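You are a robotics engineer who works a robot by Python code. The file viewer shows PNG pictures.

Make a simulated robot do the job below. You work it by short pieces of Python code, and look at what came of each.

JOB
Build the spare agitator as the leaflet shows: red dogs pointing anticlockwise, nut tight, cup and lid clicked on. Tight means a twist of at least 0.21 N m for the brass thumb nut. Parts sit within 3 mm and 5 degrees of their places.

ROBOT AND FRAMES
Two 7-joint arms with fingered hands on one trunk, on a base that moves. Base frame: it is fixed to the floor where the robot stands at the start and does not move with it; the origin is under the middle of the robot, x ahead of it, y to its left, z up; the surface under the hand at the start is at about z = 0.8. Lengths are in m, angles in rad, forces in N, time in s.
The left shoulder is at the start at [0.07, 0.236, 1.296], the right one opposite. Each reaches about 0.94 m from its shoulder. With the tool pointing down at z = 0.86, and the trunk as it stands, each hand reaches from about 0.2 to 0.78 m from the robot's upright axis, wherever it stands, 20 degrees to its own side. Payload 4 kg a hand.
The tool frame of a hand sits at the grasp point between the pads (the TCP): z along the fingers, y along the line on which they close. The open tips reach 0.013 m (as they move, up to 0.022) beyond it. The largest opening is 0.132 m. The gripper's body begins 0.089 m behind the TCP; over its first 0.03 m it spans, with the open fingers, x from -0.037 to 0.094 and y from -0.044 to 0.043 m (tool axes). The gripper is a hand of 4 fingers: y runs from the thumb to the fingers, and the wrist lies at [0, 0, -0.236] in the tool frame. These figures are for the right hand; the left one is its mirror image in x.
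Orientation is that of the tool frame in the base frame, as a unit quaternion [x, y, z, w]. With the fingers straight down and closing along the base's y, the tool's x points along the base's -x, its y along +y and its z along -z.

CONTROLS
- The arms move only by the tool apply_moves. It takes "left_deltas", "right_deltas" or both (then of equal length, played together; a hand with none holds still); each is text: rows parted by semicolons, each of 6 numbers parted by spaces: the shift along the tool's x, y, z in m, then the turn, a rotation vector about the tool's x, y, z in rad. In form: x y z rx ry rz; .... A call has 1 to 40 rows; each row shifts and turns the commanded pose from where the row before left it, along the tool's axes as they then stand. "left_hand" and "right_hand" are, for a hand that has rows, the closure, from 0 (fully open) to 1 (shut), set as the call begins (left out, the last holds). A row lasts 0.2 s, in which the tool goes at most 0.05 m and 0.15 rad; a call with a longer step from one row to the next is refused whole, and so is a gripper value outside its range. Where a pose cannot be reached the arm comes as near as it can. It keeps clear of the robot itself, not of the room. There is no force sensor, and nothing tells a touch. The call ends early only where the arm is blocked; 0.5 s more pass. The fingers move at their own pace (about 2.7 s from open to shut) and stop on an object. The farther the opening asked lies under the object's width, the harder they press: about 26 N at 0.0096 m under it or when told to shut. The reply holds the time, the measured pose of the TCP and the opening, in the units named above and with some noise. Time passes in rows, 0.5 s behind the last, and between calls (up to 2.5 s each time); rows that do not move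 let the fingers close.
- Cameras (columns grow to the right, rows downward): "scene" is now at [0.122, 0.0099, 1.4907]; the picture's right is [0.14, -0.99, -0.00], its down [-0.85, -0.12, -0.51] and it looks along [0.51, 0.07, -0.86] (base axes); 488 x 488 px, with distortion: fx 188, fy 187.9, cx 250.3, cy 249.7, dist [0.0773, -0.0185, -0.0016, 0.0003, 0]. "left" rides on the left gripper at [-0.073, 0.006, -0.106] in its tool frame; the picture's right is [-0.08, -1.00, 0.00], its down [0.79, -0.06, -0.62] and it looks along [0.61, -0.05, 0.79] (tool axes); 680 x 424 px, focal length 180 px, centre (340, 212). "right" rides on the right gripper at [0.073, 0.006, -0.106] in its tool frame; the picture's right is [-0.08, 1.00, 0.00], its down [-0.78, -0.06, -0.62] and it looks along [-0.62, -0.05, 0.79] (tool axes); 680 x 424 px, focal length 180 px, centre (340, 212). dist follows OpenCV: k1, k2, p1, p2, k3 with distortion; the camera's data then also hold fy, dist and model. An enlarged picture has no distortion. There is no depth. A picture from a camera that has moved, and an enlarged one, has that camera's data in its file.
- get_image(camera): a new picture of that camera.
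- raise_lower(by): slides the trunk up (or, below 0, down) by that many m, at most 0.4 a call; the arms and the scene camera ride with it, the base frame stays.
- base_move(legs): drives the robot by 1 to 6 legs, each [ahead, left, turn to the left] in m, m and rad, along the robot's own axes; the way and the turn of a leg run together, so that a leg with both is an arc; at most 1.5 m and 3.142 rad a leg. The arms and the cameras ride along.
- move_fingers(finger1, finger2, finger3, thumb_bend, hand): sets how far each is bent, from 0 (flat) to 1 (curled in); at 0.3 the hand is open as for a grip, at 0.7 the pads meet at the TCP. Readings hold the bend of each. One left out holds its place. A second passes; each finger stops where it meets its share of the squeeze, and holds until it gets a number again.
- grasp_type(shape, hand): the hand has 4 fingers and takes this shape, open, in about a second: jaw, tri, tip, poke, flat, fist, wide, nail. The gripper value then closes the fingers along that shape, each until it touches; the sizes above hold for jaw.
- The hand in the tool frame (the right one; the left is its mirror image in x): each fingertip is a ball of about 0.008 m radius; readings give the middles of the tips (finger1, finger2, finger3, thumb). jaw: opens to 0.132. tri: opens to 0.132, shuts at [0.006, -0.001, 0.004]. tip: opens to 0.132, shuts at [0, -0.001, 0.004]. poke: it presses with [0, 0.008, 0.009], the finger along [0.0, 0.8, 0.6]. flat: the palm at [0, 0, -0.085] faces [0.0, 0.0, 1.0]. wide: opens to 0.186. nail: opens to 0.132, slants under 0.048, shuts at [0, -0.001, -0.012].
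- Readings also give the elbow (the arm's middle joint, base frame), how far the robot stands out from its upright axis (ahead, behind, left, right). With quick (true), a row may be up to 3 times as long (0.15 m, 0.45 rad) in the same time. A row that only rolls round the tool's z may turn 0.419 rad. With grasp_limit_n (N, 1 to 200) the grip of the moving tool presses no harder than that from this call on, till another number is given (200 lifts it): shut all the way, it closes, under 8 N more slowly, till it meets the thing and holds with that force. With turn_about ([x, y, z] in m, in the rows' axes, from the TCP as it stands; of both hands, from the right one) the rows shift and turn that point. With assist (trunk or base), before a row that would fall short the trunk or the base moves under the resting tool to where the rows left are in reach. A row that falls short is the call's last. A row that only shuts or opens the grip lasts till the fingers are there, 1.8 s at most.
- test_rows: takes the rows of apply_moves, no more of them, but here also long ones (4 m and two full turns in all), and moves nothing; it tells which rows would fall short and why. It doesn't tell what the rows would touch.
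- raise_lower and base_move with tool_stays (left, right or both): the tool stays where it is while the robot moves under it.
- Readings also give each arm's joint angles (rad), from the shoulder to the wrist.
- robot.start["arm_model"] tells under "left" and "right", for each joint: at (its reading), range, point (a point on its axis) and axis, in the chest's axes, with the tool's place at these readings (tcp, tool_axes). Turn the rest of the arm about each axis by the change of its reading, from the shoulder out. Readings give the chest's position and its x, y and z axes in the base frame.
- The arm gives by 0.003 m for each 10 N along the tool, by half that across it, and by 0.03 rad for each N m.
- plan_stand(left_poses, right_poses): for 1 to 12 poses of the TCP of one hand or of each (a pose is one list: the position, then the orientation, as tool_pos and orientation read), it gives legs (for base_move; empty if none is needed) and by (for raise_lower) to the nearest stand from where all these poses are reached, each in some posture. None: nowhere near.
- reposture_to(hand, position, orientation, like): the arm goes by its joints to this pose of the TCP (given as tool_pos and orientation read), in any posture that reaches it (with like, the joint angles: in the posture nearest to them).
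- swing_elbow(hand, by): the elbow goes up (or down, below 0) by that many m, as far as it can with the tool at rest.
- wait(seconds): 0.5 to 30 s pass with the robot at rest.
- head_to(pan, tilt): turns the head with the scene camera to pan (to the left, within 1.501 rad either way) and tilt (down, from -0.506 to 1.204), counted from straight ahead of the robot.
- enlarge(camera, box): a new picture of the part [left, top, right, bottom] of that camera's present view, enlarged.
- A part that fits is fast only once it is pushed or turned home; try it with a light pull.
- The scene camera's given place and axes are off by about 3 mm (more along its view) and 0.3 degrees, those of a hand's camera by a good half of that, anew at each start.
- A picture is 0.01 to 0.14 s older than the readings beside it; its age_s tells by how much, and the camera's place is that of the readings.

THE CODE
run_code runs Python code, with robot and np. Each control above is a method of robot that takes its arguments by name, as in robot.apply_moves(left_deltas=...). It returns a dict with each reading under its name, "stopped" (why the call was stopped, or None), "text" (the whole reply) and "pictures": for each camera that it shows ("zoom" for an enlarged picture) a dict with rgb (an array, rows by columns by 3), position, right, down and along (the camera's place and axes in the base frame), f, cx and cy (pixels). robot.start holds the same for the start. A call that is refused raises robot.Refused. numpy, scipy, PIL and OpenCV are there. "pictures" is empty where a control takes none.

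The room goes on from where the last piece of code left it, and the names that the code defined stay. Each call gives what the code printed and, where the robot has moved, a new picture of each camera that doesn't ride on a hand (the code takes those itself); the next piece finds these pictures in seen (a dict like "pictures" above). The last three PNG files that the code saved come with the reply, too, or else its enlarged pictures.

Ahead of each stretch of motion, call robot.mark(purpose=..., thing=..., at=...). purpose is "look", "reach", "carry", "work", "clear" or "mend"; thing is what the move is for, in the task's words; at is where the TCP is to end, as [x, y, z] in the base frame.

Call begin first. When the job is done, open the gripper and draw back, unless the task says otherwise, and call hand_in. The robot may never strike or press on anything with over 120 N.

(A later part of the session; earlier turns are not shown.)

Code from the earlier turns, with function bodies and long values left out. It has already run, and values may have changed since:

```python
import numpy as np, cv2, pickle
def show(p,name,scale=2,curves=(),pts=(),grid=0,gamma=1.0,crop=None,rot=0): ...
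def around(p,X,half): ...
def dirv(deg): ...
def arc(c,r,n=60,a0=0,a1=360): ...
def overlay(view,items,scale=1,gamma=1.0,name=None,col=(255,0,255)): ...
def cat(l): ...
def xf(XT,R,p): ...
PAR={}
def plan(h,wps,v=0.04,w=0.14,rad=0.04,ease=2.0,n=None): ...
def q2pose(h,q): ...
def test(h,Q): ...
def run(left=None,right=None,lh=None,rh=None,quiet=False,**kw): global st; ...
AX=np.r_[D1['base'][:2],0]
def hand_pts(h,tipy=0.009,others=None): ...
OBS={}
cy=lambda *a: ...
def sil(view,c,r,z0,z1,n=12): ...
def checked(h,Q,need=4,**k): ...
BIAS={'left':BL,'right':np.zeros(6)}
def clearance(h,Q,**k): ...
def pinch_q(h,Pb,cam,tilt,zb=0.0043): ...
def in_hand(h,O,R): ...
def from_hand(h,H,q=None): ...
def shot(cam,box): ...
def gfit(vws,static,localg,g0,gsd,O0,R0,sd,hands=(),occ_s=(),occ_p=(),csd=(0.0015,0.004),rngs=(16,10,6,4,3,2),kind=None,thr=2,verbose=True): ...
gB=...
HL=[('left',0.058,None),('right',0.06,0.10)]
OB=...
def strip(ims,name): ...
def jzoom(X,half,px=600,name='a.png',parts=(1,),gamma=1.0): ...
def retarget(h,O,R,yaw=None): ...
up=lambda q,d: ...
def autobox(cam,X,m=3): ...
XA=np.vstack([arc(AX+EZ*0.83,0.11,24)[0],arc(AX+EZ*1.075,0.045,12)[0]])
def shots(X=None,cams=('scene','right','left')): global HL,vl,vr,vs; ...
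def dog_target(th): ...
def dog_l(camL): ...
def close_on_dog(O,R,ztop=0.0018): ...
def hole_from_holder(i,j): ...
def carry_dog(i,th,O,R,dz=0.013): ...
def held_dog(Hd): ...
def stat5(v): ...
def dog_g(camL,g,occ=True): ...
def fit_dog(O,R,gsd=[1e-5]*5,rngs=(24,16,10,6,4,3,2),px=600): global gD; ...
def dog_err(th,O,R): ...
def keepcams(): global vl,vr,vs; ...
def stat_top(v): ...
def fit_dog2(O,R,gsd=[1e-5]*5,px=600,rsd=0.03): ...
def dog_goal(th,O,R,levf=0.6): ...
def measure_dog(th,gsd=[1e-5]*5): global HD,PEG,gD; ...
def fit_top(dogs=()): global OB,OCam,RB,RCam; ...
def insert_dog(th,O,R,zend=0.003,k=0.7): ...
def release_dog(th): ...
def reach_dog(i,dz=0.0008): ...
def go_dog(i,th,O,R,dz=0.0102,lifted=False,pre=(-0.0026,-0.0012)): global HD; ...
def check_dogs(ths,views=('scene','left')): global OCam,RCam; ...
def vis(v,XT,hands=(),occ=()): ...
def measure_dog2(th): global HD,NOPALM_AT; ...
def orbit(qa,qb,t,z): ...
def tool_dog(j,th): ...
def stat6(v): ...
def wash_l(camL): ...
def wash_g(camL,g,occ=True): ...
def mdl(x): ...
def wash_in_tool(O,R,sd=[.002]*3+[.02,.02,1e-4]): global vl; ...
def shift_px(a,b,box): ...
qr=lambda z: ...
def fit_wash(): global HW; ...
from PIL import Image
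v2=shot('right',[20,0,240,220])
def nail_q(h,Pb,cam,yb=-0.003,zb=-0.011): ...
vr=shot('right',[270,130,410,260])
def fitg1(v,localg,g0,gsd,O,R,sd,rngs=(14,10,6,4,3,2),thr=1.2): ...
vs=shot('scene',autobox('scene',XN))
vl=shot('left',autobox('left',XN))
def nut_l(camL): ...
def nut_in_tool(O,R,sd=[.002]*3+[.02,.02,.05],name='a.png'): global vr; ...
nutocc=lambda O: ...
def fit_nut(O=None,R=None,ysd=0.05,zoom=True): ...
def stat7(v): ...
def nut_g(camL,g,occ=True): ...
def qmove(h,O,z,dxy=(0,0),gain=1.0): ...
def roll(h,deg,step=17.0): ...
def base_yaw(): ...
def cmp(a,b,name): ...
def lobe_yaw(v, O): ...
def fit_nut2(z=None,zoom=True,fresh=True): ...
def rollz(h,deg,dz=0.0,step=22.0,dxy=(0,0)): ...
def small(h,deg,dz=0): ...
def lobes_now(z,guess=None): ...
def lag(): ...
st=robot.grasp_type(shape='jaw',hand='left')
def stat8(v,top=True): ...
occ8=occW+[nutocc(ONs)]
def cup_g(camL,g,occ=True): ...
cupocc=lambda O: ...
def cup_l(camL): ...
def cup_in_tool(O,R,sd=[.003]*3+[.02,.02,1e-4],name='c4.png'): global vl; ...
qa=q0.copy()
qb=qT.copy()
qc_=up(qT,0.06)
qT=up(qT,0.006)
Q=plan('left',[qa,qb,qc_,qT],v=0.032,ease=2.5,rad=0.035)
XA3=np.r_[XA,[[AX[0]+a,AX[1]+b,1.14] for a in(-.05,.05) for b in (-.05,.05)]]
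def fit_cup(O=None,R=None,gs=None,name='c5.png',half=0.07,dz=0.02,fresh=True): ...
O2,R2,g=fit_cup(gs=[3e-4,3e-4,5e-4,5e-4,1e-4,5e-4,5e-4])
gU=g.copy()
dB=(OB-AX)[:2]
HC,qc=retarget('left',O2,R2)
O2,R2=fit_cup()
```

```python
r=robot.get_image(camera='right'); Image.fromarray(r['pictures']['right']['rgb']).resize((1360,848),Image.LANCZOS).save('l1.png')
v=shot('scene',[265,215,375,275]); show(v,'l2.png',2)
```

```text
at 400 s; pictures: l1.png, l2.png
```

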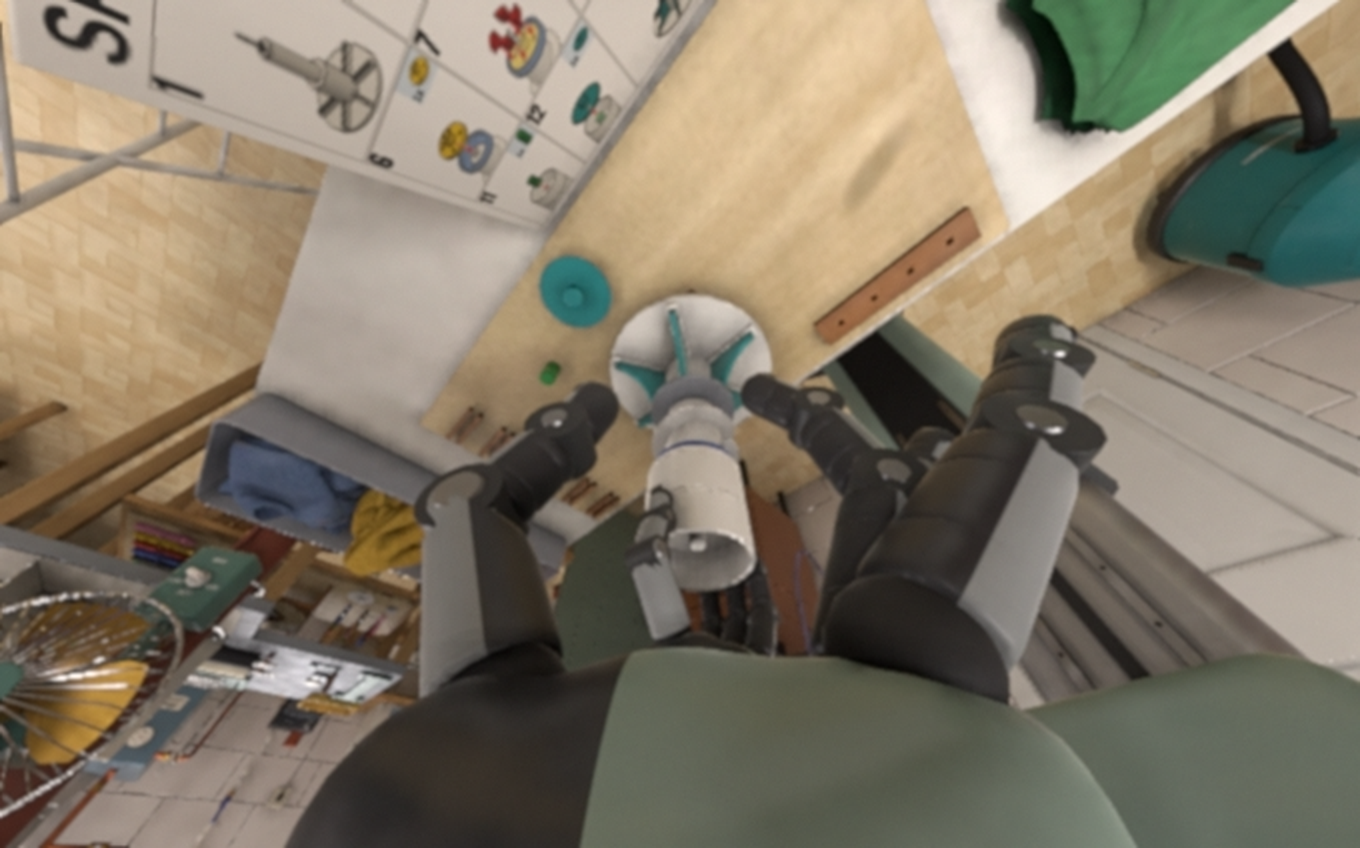

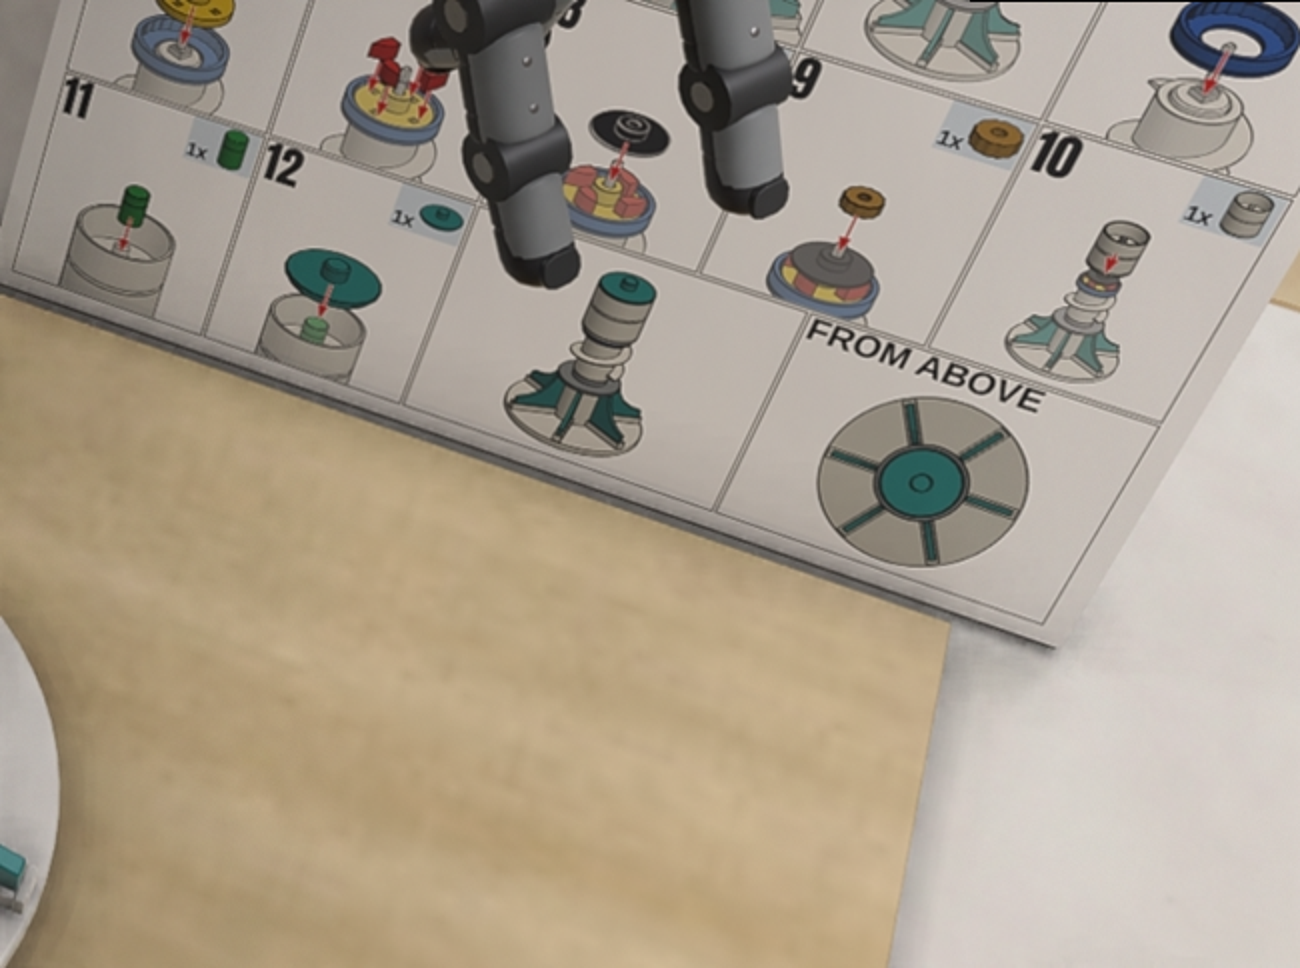

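```python
im=Image.fromarray(np.asarray(v2['rgb']).astype(np.uint8)).rotate(180)
c=im.crop((220,570,640,890)).rotate(80,resample=Image.BICUBIC,expand=True); c=c.resize((c.width*3,c.height*3),Image.LANCZOS); c.save('l3.png')
c=im.crop((20,60,300,480)).rotate(65,resample=Image.BICUBIC,expand=True); c=c.resize((c.width*3,c.height*3),Image.LANCZOS); c.save('l4.png')
```

```text
at 400 s; pictures: l3.png, l4.png
```

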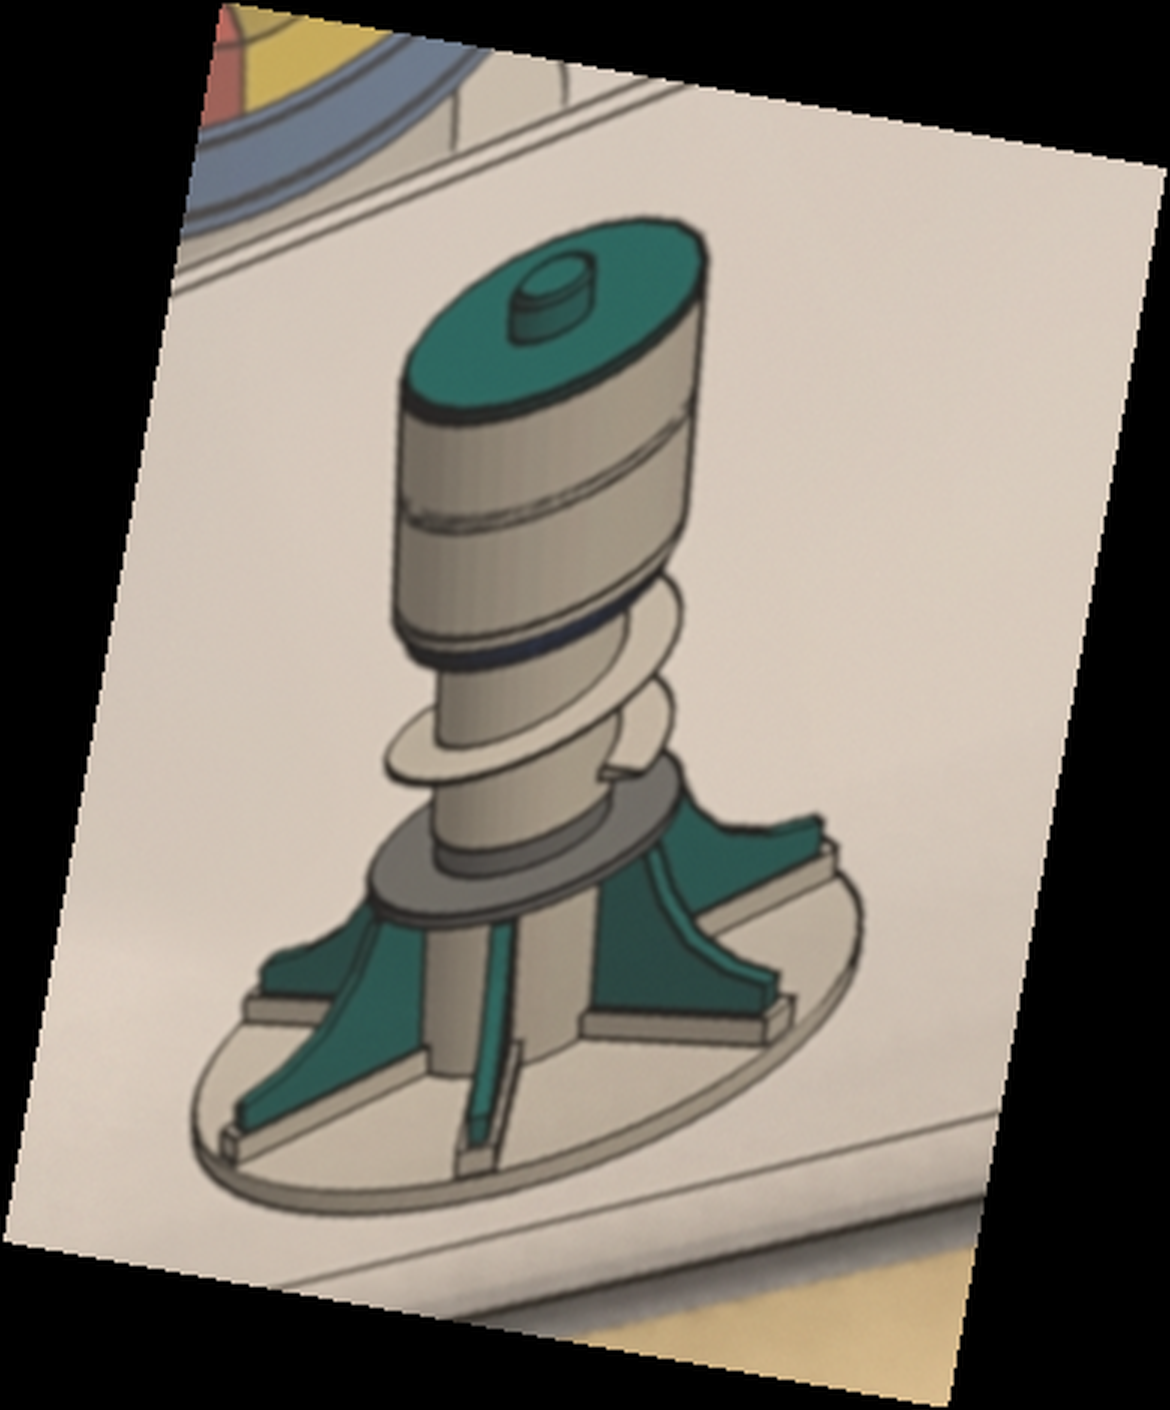

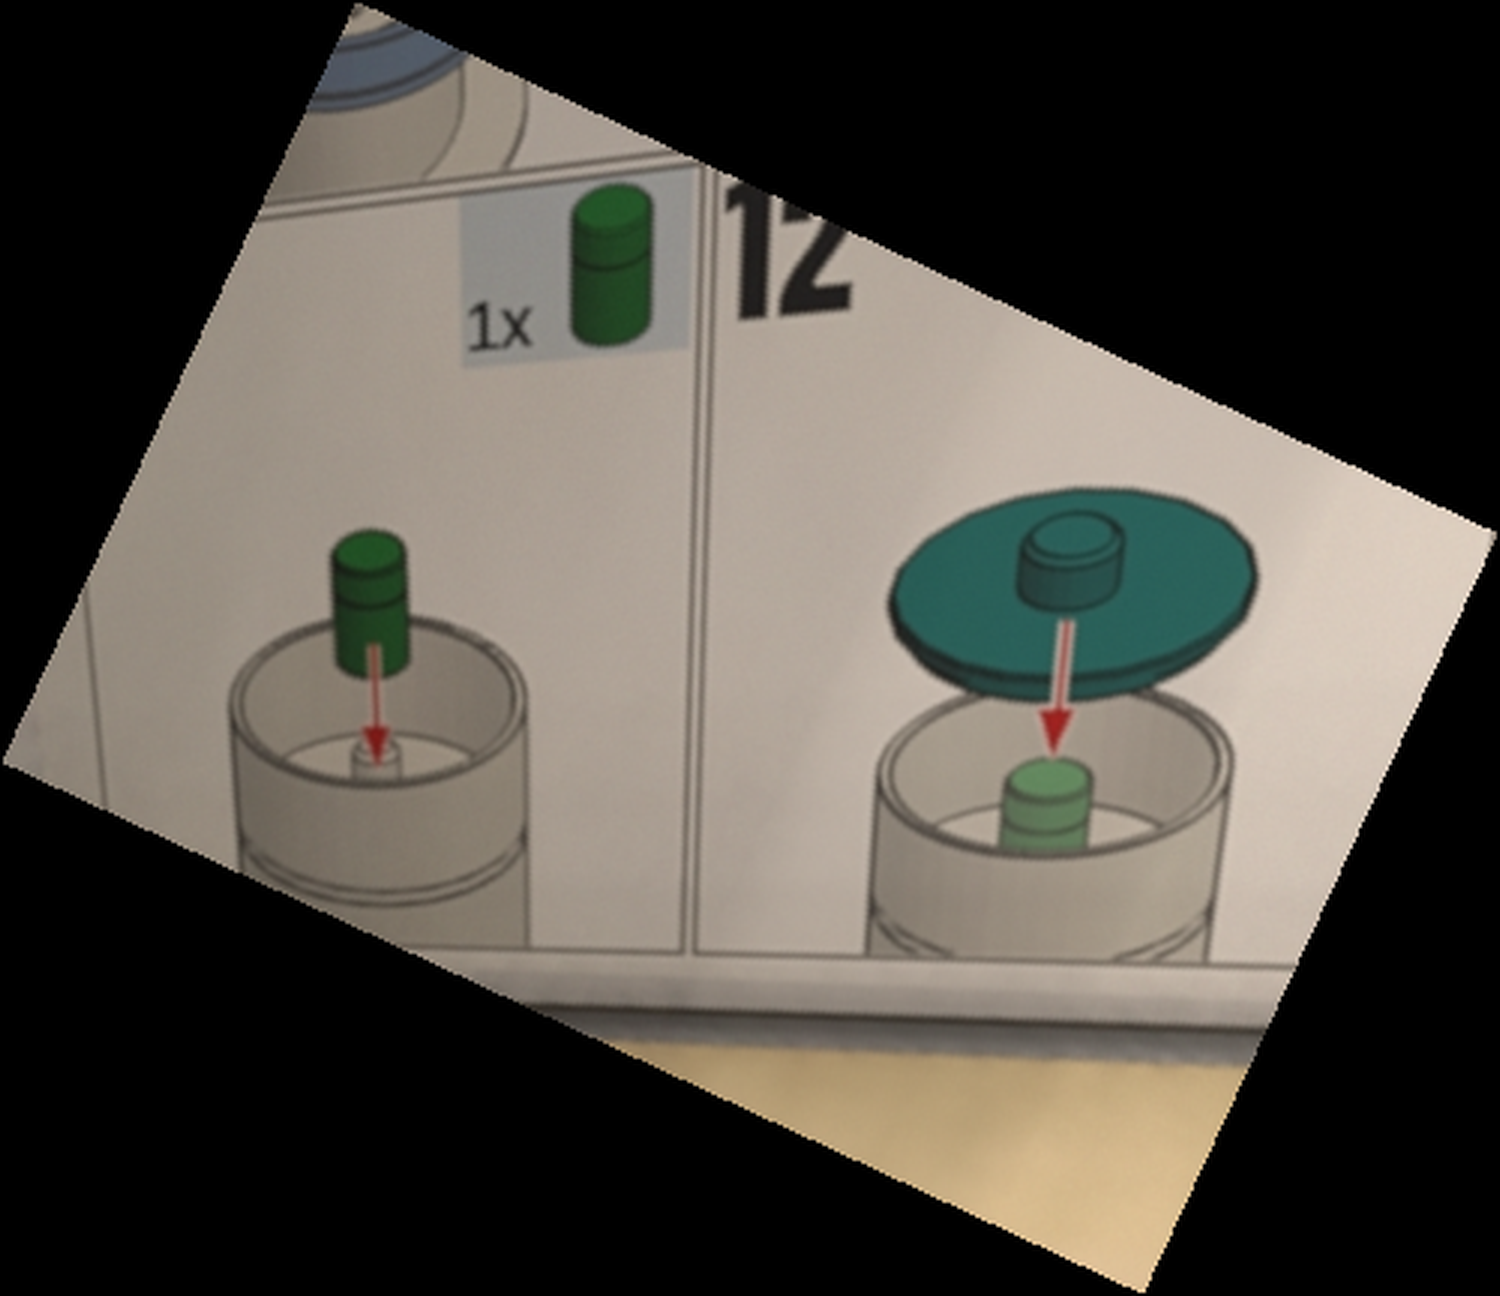

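```python
robot.mark(purpose='work',thing='white cup',at=[float(AX[0]),float(AX[1]),1.087])
vrA=shot('right',[310,195,390,275])
run(left=[qc(z,dB) for z in (1.0245,1.0225,1.0205)])
O2,R2=fit_cup(np.r_[AX[:2]+dB,1.027],np.eye(3)); print(st['left_fingertips'])
_=cup_in_tool(O2,R2)
```

```text
left t 400.5 pos [0.48   0.0818 1.0882] err mm [-0.1 -2.4  7.5] mrad [ 1.8 -3.   1.6] grip 0.0749 q [ 2.08  0.39 -2.    2.19 -1.13  0.25 -0.26] chest z 1.3595
  n 827 of 1608 med|e| 0.21 inl 0.95
  part d mm [ 0.19  0.11 -1.09] mrad [0.5 1.9 0. ] sd [0.08 0.06 0.12 0.61 0.84 0.1 ]
  cam scene [-0.   0.1  0.4  0.4  0.1 -1.1]
  cam right [-1.1  0.1  0.1 -0.7  0.1  1.3]
  cam left [ 2.6  2.5 -2.   4.4 -0.3  2.5]
  g mm [43.84 40.92 87.81 52.2   6.97 73.6  48.19] sd [0.01 0.01 0.01 0.01 0.01 0.01 0.01]
cup [   0.38    0.68 1025.91] [ 0.002 -0.001  1.   ]
[[-0.0226, 0.0431, 0.0053], [0.0, 0.0491, 0.006], [0.0229, 0.0429, 0.0046], [0.0003, -0.0491, 0.0027]]
  n 24 of 243 med|e| 0.19 inl 0.96
  d mm [ 0.61  1.01 -0.17] mrad [ 12.  -14.8   0. ]
cup in tool: bottom [-0.98 -2.43 57.68] at grip [-0.41 -1.52 -2.31] up [ 0.01   0.015 -1.   ]
at 401 s; pictures: scene, c5.png, c4.png
```

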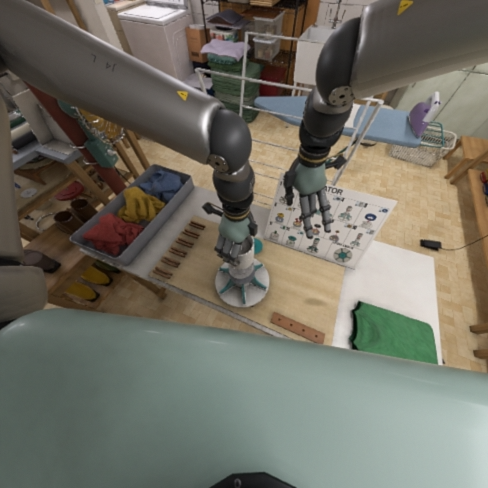

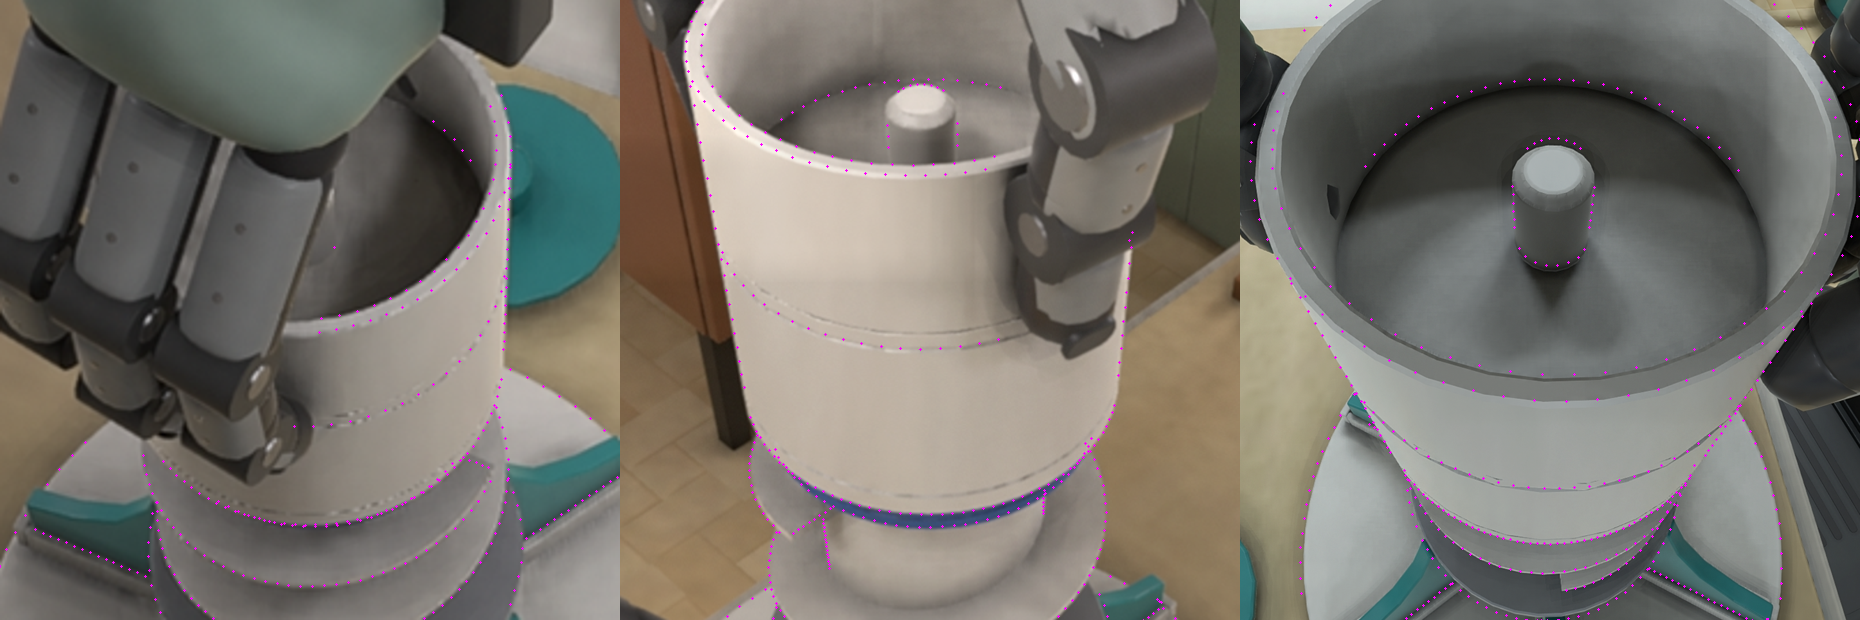

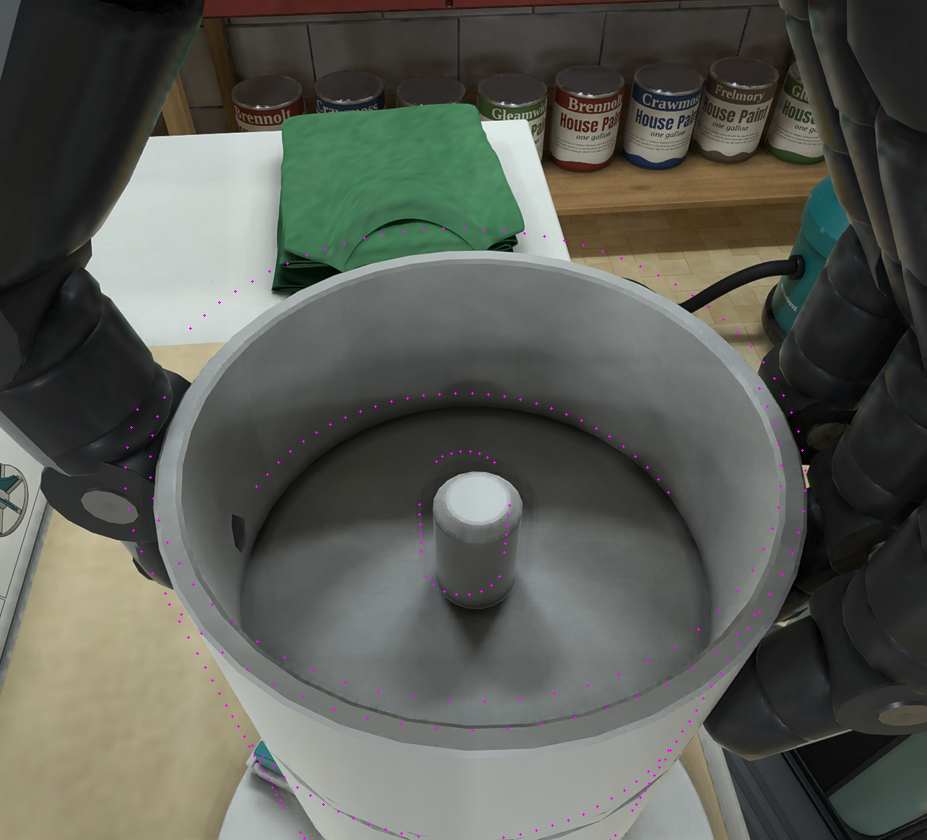

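```python
def fit_cup2(z,name='c5.png'):
    """only the two cameras that stand still"""
    shots(XA3,cams=('scene','right')); O=np.r_[AX[:2]+dB,z]
    O2,R2,g=gfit([vs,vr],lambda v:stat8(v,False),cup_g,gU,[1e-5]*7,O,np.eye(3),[.002]*3+[.02,.02,1e-4],hands=HL,occ_s=occ8+[cupocc(O)],rngs=(16,10,6,4,3,2),thr=1.3,verbose=False)
    print('cup',((O2-AX)*1000).round(2),R2[:,2].round(3)); return O2,R2
fit_cup2(1.026)
vrB=shot('right',[310,195,390,275])
run(left=[qc(z,dB) for z in (1.019,1.017,1.0155)])
O2,R2=fit_cup2(1.025); print(st['left_fingertips'])
vrC=shot('right',[310,195,390,275])
strip([cmp(vrA,vrB,'').rotate(180).resize((900,900),Image.LANCZOS),cmp(vrB,vrC,'').rotate(180).resize((900,900),Image.LANCZOS)],'c6.png')
```

```text
cup [   0.42    0.45 1026.24] [ 0.    -0.003  1.   ]
left t 401.4 pos [0.4787 0.0814 1.0852] err mm [-1.4 -2.8  9.5] mrad [ 1.8 -3.   1.6] grip 0.0748 q [ 2.08  0.39 -2.    2.18 -1.13  0.25 -0.26] chest z 1.3606
cup [   0.5     0.42 1026.25] [-0.002 -0.005  1.   ]
[[-0.0226, 0.0431, 0.0053], [0.0, 0.0491, 0.006], [0.0234, 0.0437, 0.0051], [0.0003, -0.0491, 0.0027]]
at 401 s; pictures: scene, c6.png
```

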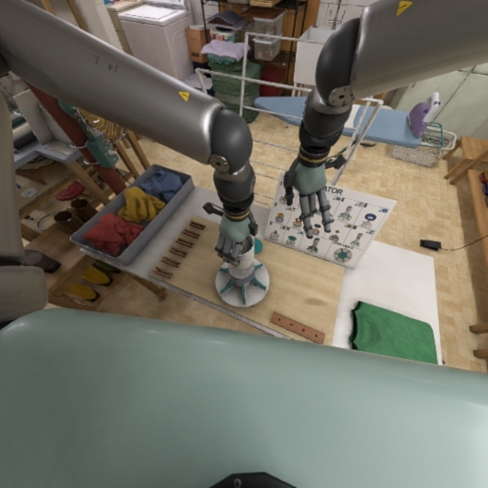

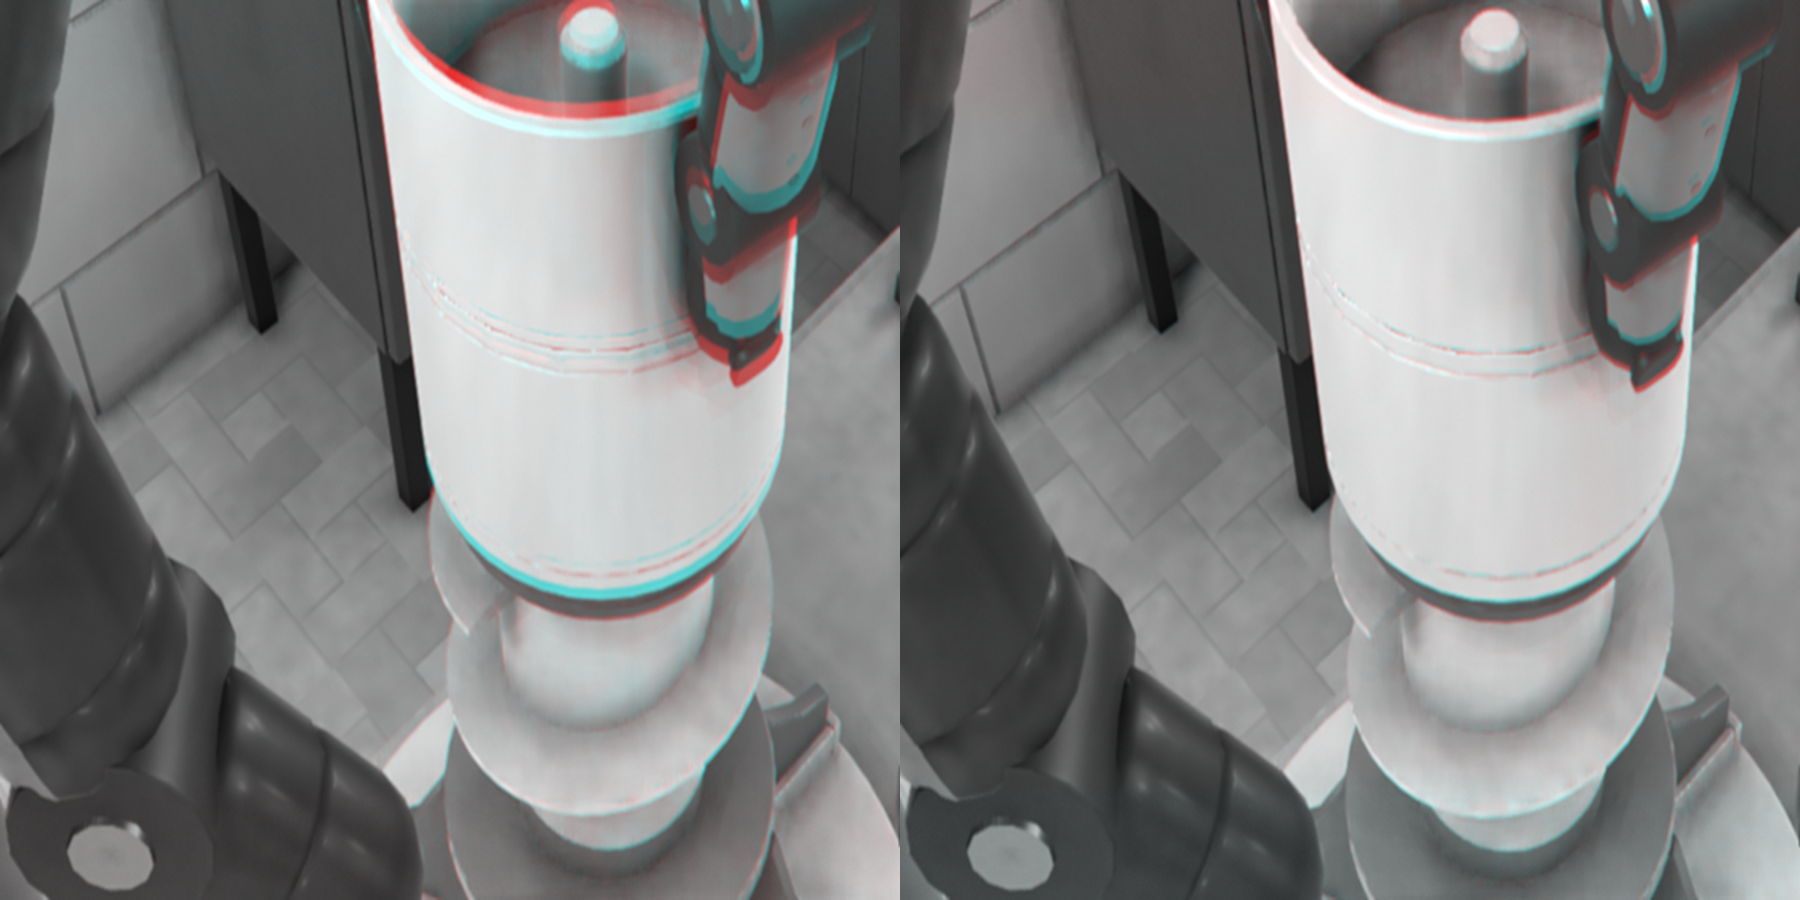

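```python
run(left=[qc(z,dB) for z in (1.019,1.023,1.026,1.028)])
O2,R2=fit_cup2(1.027); print(st['left_fingertips'])
vrD=shot('right',[310,195,390,275])
strip([cmp(vrB,vrD,'').rotate(180).resize((900,900),Image.LANCZOS),Image.fromarray(np.asarray(vrD['rgb']).astype(np.uint8)).rotate(180).resize((900,900),Image.LANCZOS)],'c7.png')
import scipy.ndimage as ndi
def band(v):
    I=np.asarray(v['rgb'],float); b=ndi.gaussian_filter(I[...,2]-I[...,0],0.8); out=[]
    cols=np.where((b>20).sum(0)>3)[0]; c0=int(np.median(cols))
    p=b[:,c0-12:c0+13].mean(1); k=np.argmax(p); lo=p[max(0,k-25):k].min(); hi=p[k:k+25].min()
    i=k
    while p[i]>(p[k]+lo)/2: i-=1
    a=i+((p[k]+lo)/2-p[i])/(p[i+1]-p[i]); j=k
    while p[j]>(p[k]+hi)/2: j+=1
    e=j-((p[k]+hi)/2-p[j])/(p[j-1]-p[j]); return round(a,2),round(e,2),round(e-a,2)
for v in (vrA,vrB,vrC,vrD): print(band(v))
```

```text
left t 402.5 pos [0.4799 0.0824 1.0869] err mm [-0.2 -1.8 -1.3] mrad [ 2.4 -0.3  1.6] grip 0.0749 q [ 2.08  0.39 -2.    2.19 -1.14  0.26 -0.25] chest z 1.3601
cup [   0.43    0.28 1026.95] [-0.001 -0.001  1.   ]
[[-0.0226, 0.0431, 0.0053], [0.0, 0.0491, 0.006], [0.0234, 0.0437, 0.0051], [0.0003, -0.0491, 0.0027]]
(np.float64(150.54), np.float64(165.42), np.float64(14.88))
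(np.float64(148.83), np.float64(159.49), np.float64(10.66))
(np.float64(147.47), np.float64(157.97), np.float64(10.5))
(np.float64(152.03), np.float64(162.99), np.float64(10.96))
at 403 s; pictures: scene, c7.png
```

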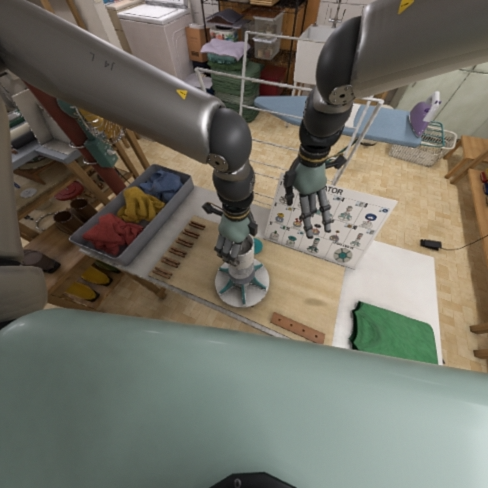

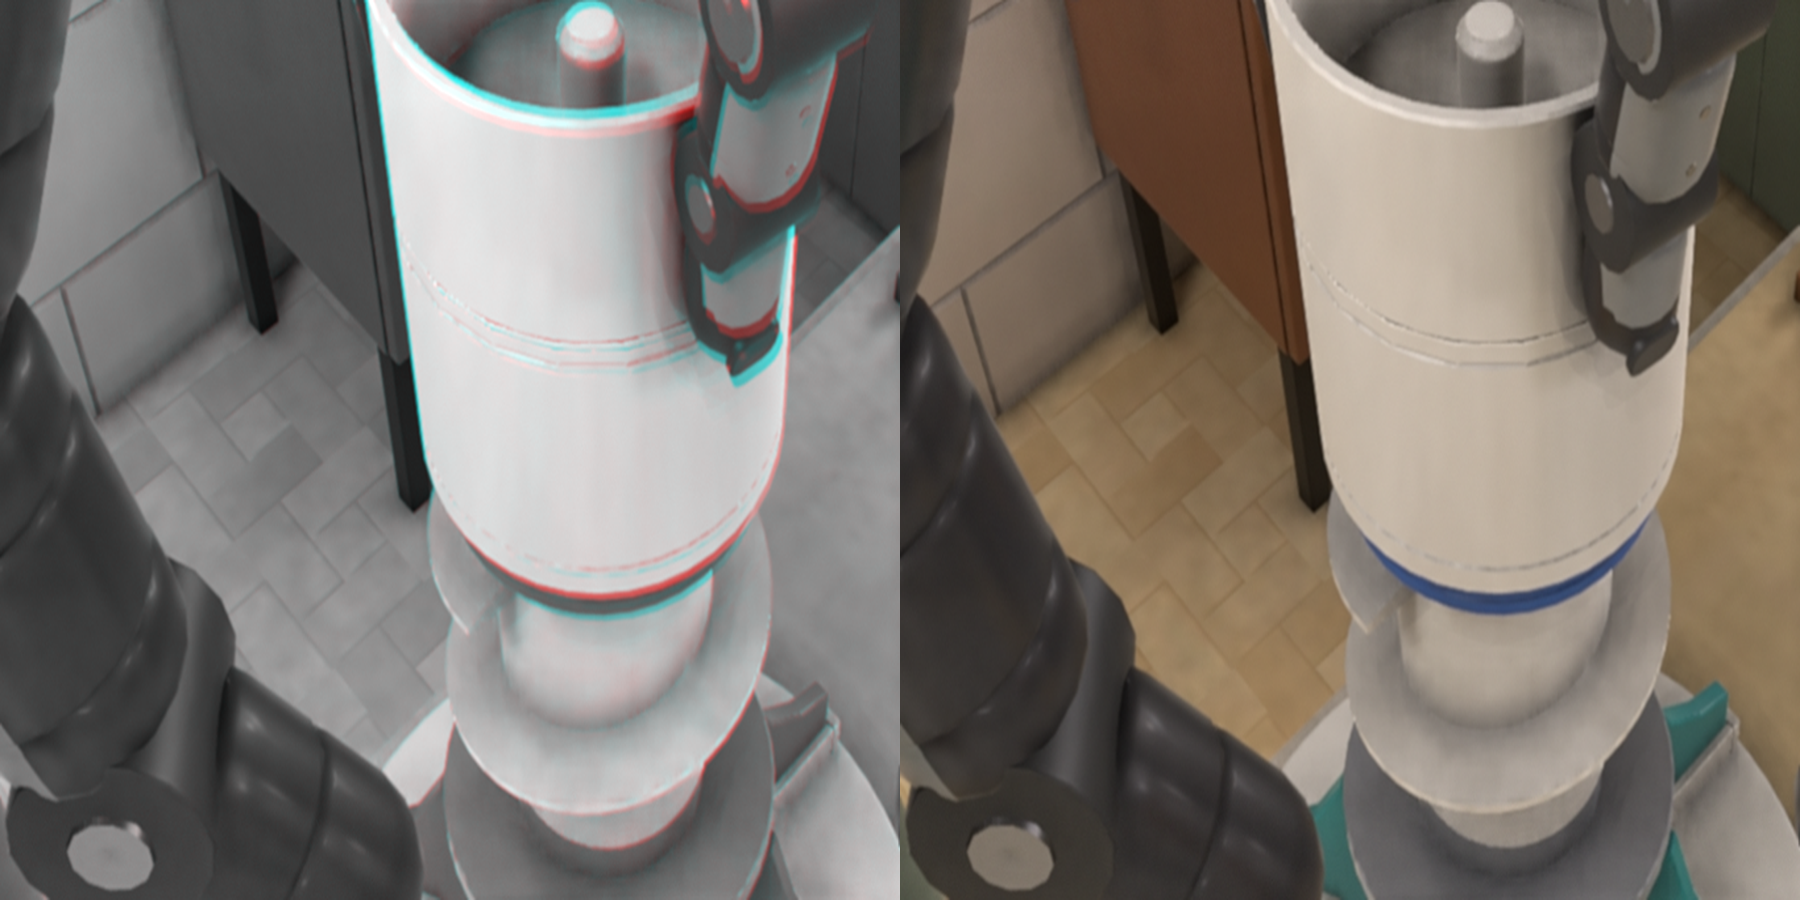

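```python
run(left=[qc(1.0258,dB)])
robot.mark(purpose='clear',thing='white cup',at=[float(AX[0]),float(AX[1]),1.14])
st=robot.grasp_type(shape='tip',hand='left'); print(st['left_fingertips'],st['left_grip_width'])
OU,RU=fit_cup2(1.0266); vrE=shot('right',[310,195,390,275]); print(band(vrE))
zr=OU[2]+gU[2]
def sd_cupwall(X):
    r=np.hypot(X[:,0]-OU[0],X[:,1]-OU[1]); a=np.abs(r-0.0421)-0.0018; b=np.abs(X[:,2]-(OU[2]+0.044))-0.044
    return np.hypot(np.maximum(a,0),np.maximum(b,0))+np.minimum(np.maximum(a,b),0)
OBS['pcup']=sd_cupwall; OBS['pcupfloor']=cy(OU[:2],0.042,OU[2],OU[2]+0.0522); OBS['pin']=cy(OU[:2],0.007,OU[2],OU[2]+0.0736)
for ty in (0.017,0.020,0.023):
    C,r=hand_pts('left',ty,0.078); m=(np.abs(C[:,0])<0.001)&(C[:,2]>-0.05)
    if ty==0.017: print(np.c_[C[m][:,1:]*1000,r[m]*1000].round(0).astype(int).tolist())
    out=[]
    for dz in (-0.003,0.0,0.003,0.006,0.009,0.012):
        P,Rt=q2pose('left',pinch_q('left',[OU[0],OU[1],zr-dz],65,0)); W=P+BIAS['left'][:3]+C@Rt.T; d=OBS['pcup'](W)-r; i=np.argmin(d); out.append((dz,round(d[i]*1000,1),int(C[i,1]*1000)))
    print(ty,out)
OG=np.array([0.6494,0.1792,0.8135])
XG=np.array([OG+[a,b,z] for a in(-.02,.02) for b in (-.02,.02) for z in (0,0.035)])
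shots(XG); ims=[]
def cap_g(camL,g,occ=True):
    r,h,zs=g; v=dict(position=camL); nd=np.degrees(np.arctan2(camL[1],camL[0]))
    XT=cat([arc([0,0,h],r-0.0005,24,nd+100,nd+260),arc([0,0,h-0.0004],r-0.0004,16,nd-70,nd+70),arc([0,0,0.0003],r,20,nd-70,nd+70),arc([0,0,zs],r,14,nd-60,nd+60),sil(v,np.zeros(3),r,0.002,h-0.003,12)])
    return XT,np.ones(len(XT[0]),bool)
gG=np.array([0.011,0.032,0.022])
for v in (vs,vl,vr):
    c=around(v,OG+[0,0,0.016],0.035); ims.append(overlay(c,[xf(cap_g(v['position']-OG,gG)[0],np.eye(3),OG)],scale=500/c['rgb'].shape[1]))
strip(ims,'g1.png')
```

```text
left t 403.0 pos [0.48   0.0825 1.0868] err mm [-0.1 -1.7  0.8] mrad [ 2.4 -0.3  1.6] grip 0.0749 q [ 2.08  0.39 -2.    2.19 -1.14  0.26 -0.25] chest z 1.3601
[[-0.0227, 0.0999, -0.0099], [0.0002, 0.0733, 0.0065], [0.0228, 0.1004, -0.0107], [-0.0007, -0.0724, 0.0055]] 0.1306
cup [  -0.42   -0.05 1026.34] [ 0.001 -0.001  1.   ]
(np.float64(149.68), np.float64(160.44), np.float64(10.76))
[[43, -47, 12], [43, -47, 12], [42, -39, 11], [40, -31, 10], [38, -23, 10], [36, -16, 10], [36, -16, 10], [31, -10, 9], [27, -5, 9], [22, 0, 8], [17, 5, 8], [-48, -47, 13], [-48, -47, 13], [-42, -39, 12], [-37, -32, 12], [-32, -24, 12], [-27, -17, 11], [-27, -17, 11], [-25, -11, 11], [-22, -6, 10], [-20, -1, 10], [-18, 4, 10]]
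0.017 [(-0.003, np.float64(9.6), 26), (0.0, np.float64(7.8), 26), (0.003, np.float64(5.3), 31), (0.006, np.float64(3.1), 31), (0.009, np.float64(1.2), 31), (0.012, np.float64(-1.0), 36)]
0.02 [(-0.003, np.float64(7.9), 29), (0.0, np.float64(5.9), 29), (0.003, np.float64(4.1), 29), (0.006, np.float64(1.7), 33), (0.009, np.float64(-0.5), 33), (0.012, np.float64(-2.0), 33)]
0.023 [(-0.003, np.float64(6.5), 31), (0.0, np.float64(4.1), 31), (0.003, np.float64(2.1), 31), (0.006, np.float64(0.6), 35), (0.009, np.float64(-1.9), 35), (0.012, np.float64(-3.9), 35)]
at 404 s; pictures: scene, g1.png
```

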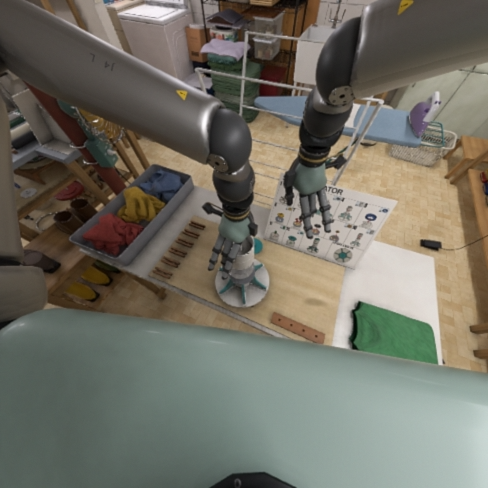

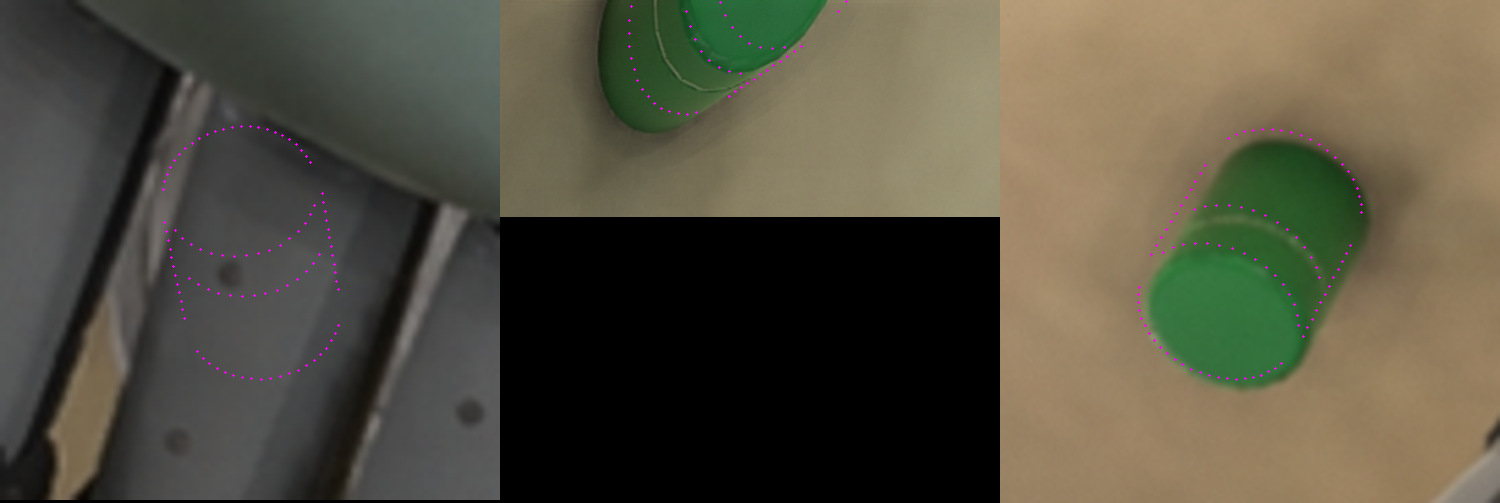

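```python
OG=np.array([0.6492,0.1805,0.8135])
q0=PAR['left'].copy()
qG=pinch_q('left',[OG[0],OG[1],0.8455-0.0035],65,0)
qa=qG.copy(); qa[:3]=q0[:3]+dirv(60)*0.085+[0,0,0.004]
qb=up(qG,0.12); qb[:2]=qG[:2]+[-0.01,0.0]
Q=plan('left',[qa,qb,up(qG,0.02)],v=0.033,rad=0.035); print(len(Q)); print(np.array(Q)[:,:3].round(3))
for i in range(4):
    clearance('left',Q[max(0,i-1):i+1] if i else [q0,Q[0]],tipy=0.073-0.005*(i+1),others=0.10,top=1)
clearance('left',Q[3:],tipy=0.045,others=0.10,top=3); clearance('left',Q[3:],tipy=0.028,others=0.10,top=3)
print(test('left',Q))
```

```text
13
[[0.484 0.091 1.086]
 [0.496 0.112 1.088]
 [0.513 0.139 1.088]
 [0.534 0.158 1.076]
 [0.556 0.164 1.054]
 [0.578 0.169 1.031]
 [0.599 0.173 1.008]
 [0.621 0.177 0.985]
 [0.637 0.18  0.958]
 [0.644 0.181 0.927]
 [0.647 0.181 0.895]
 [0.65  0.181 0.872]
 [0.651 0.181 0.864]]
  clear: [(np.float64(5.4), 'pcup', 'row0', '[0, -62, -27]')]
  clear: [(np.float64(3.8), 'pcup', 'row0', '[0, -59, -27]')]
  clear: [(np.float64(10.8), 'pcup', 'row0', '[0, -56, -26]')]
  clear: [(np.float64(27.9), 'pcup', 'row0.5', '[23, 66, -50]')]
  clear: [(np.float64(28.5), 'green', 'row9', '[0, -46, 4]'), (np.float64(28.5), 'pcup', 'row0.5', '[23, 57, -60]'), (np.float64(39.4), 'vane75', 'row9', '[23, 100, -9]')]
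  clear: [(np.float64(14.3), 'green', 'row9', '[0, -29, 4]'), (np.float64(28.5), 'pcup', 'row0.5', '[23, 57, -60]'), (np.float64(39.4), 'vane75', 'row9', '[23, 100, -9]')]
every row is in reach
left fingertips at the last pose, as now bent (base frame): [[0.568, 0.243, 0.874], [0.583, 0.211, 0.858], [0.548, 0.201, 0.874], [0.714, 0.15, 0.859]]
at 404 s; pictures: scene
```

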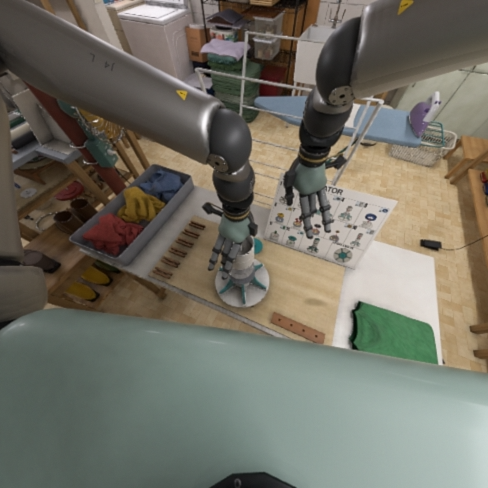

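```python
qa=qG.copy(); qa[:3]=q0[:3]+dirv(55)*0.10+[0,0,0.03]
Q=plan('left',[qa,qb,up(qG,0.02)],v=0.036,rad=0.04,ease=1.5); print(np.array(Q)[:,:3].round(3))
cs=[clearance('left',Q[max(0,i-1):i+1] if i else [q0,Q[0]],tipy=0.073-0.005*(i+1),others=0.10,top=1) for i in range(4)]
checked('left',Q,need=-99,tipy=0.073,others=0.10,top=1); c=clearance('left',Q[3:],tipy=0.045,others=0.10,top=2)
assert min(cs)>4.5 and c>10
robot.mark(purpose='reach',thing='green cap',at=[float(OG[0]),float(OG[1]),0.846])
run(left=Q,lh=0.70); print(st['left_fingertips'])
shots(np.r_[XG,XA])
O,R,g=gfit([vs,vr,vl],lambda v:stat8(v,False),cap_g,gG,[5e-4,.001,.001],OG,np.eye(3),[.003,.003,.0004,.002,.002,1e-4],hands=HL,occ_s=occ8+[cupocc(OU)],rngs=(30,20,14,10,6,4,3,2),thr=1.2)
print(O); jzoom(O+[0,0,0.016],0.035,600,parts=(1,),name='g2.png')
```

```text
[[0.487 0.093 1.089]
 [0.506 0.121 1.1  ]
 [0.526 0.148 1.107]
 [0.551 0.167 1.094]
 [0.571 0.171 1.066]
 [0.591 0.174 1.037]
 [0.611 0.177 1.008]
 [0.629 0.179 0.978]
 [0.641 0.181 0.945]
 [0.646 0.181 0.91 ]
 [0.649 0.181 0.875]
 [0.651 0.181 0.864]]
  clear: [(np.float64(5.4), 'pcup', 'row0', '[0, -62, -27]')]
  clear: [(np.float64(6.0), 'pcup', 'row0', '[0, -59, -27]')]
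  clear: [(np.float64(16.6), 'pcup', 'row0', '[0, 58, 5]')]
  clear: [(np.float64(36.0), 'pcup', 'row0', '[0, 53, 5]')]
  clear: [(np.float64(11.7), 'pcup', 'row0', '[0, -65, -27]')]
  clear: [(np.float64(28.5), 'green', 'row8', '[0, -46, 4]'), (np.float64(39.4), 'vane75', 'row8', '[23, 100, -9]')]
left t 406.9 pos [0.6487 0.1804 0.8645] err mm [-1.9 -0.7  0.9] mrad [ 2.2  2.6 -1.2] grip 0.0396 q [ 1.58  0.38 -2.22  1.38 -0.93  0.12 -0.97] chest z 1.3593
[[-0.0226, 0.1021, -0.0123], [-0.0006, 0.027, 0.0058], [0.0232, 0.1031, -0.0121], [0.0, -0.0305, 0.0037]]
  n 585 of 1131 med|e| 0.17 inl 0.95
  part d mm [-0.44 -0.8   0.61] mrad [ 0.3 -0.4 -0. ] sd [0.16 0.2  0.27 1.86 1.8  0.1 ]
  cam scene [ 0.7 -1.1 -0.  -1.5 -0.5  1.2]
  cam right [-0.8  0.2  0.5 -0.1 -0.8  1.9]
  cam left [ 0.3 -0.7  0.3  3.6  1.1 -4.2]
  g mm [10.76 32.1  22.33] sd [0.05 0.23 0.22]
[0.6488 0.1797 0.8141]
at 407 s; pictures: scene, g2.png
```

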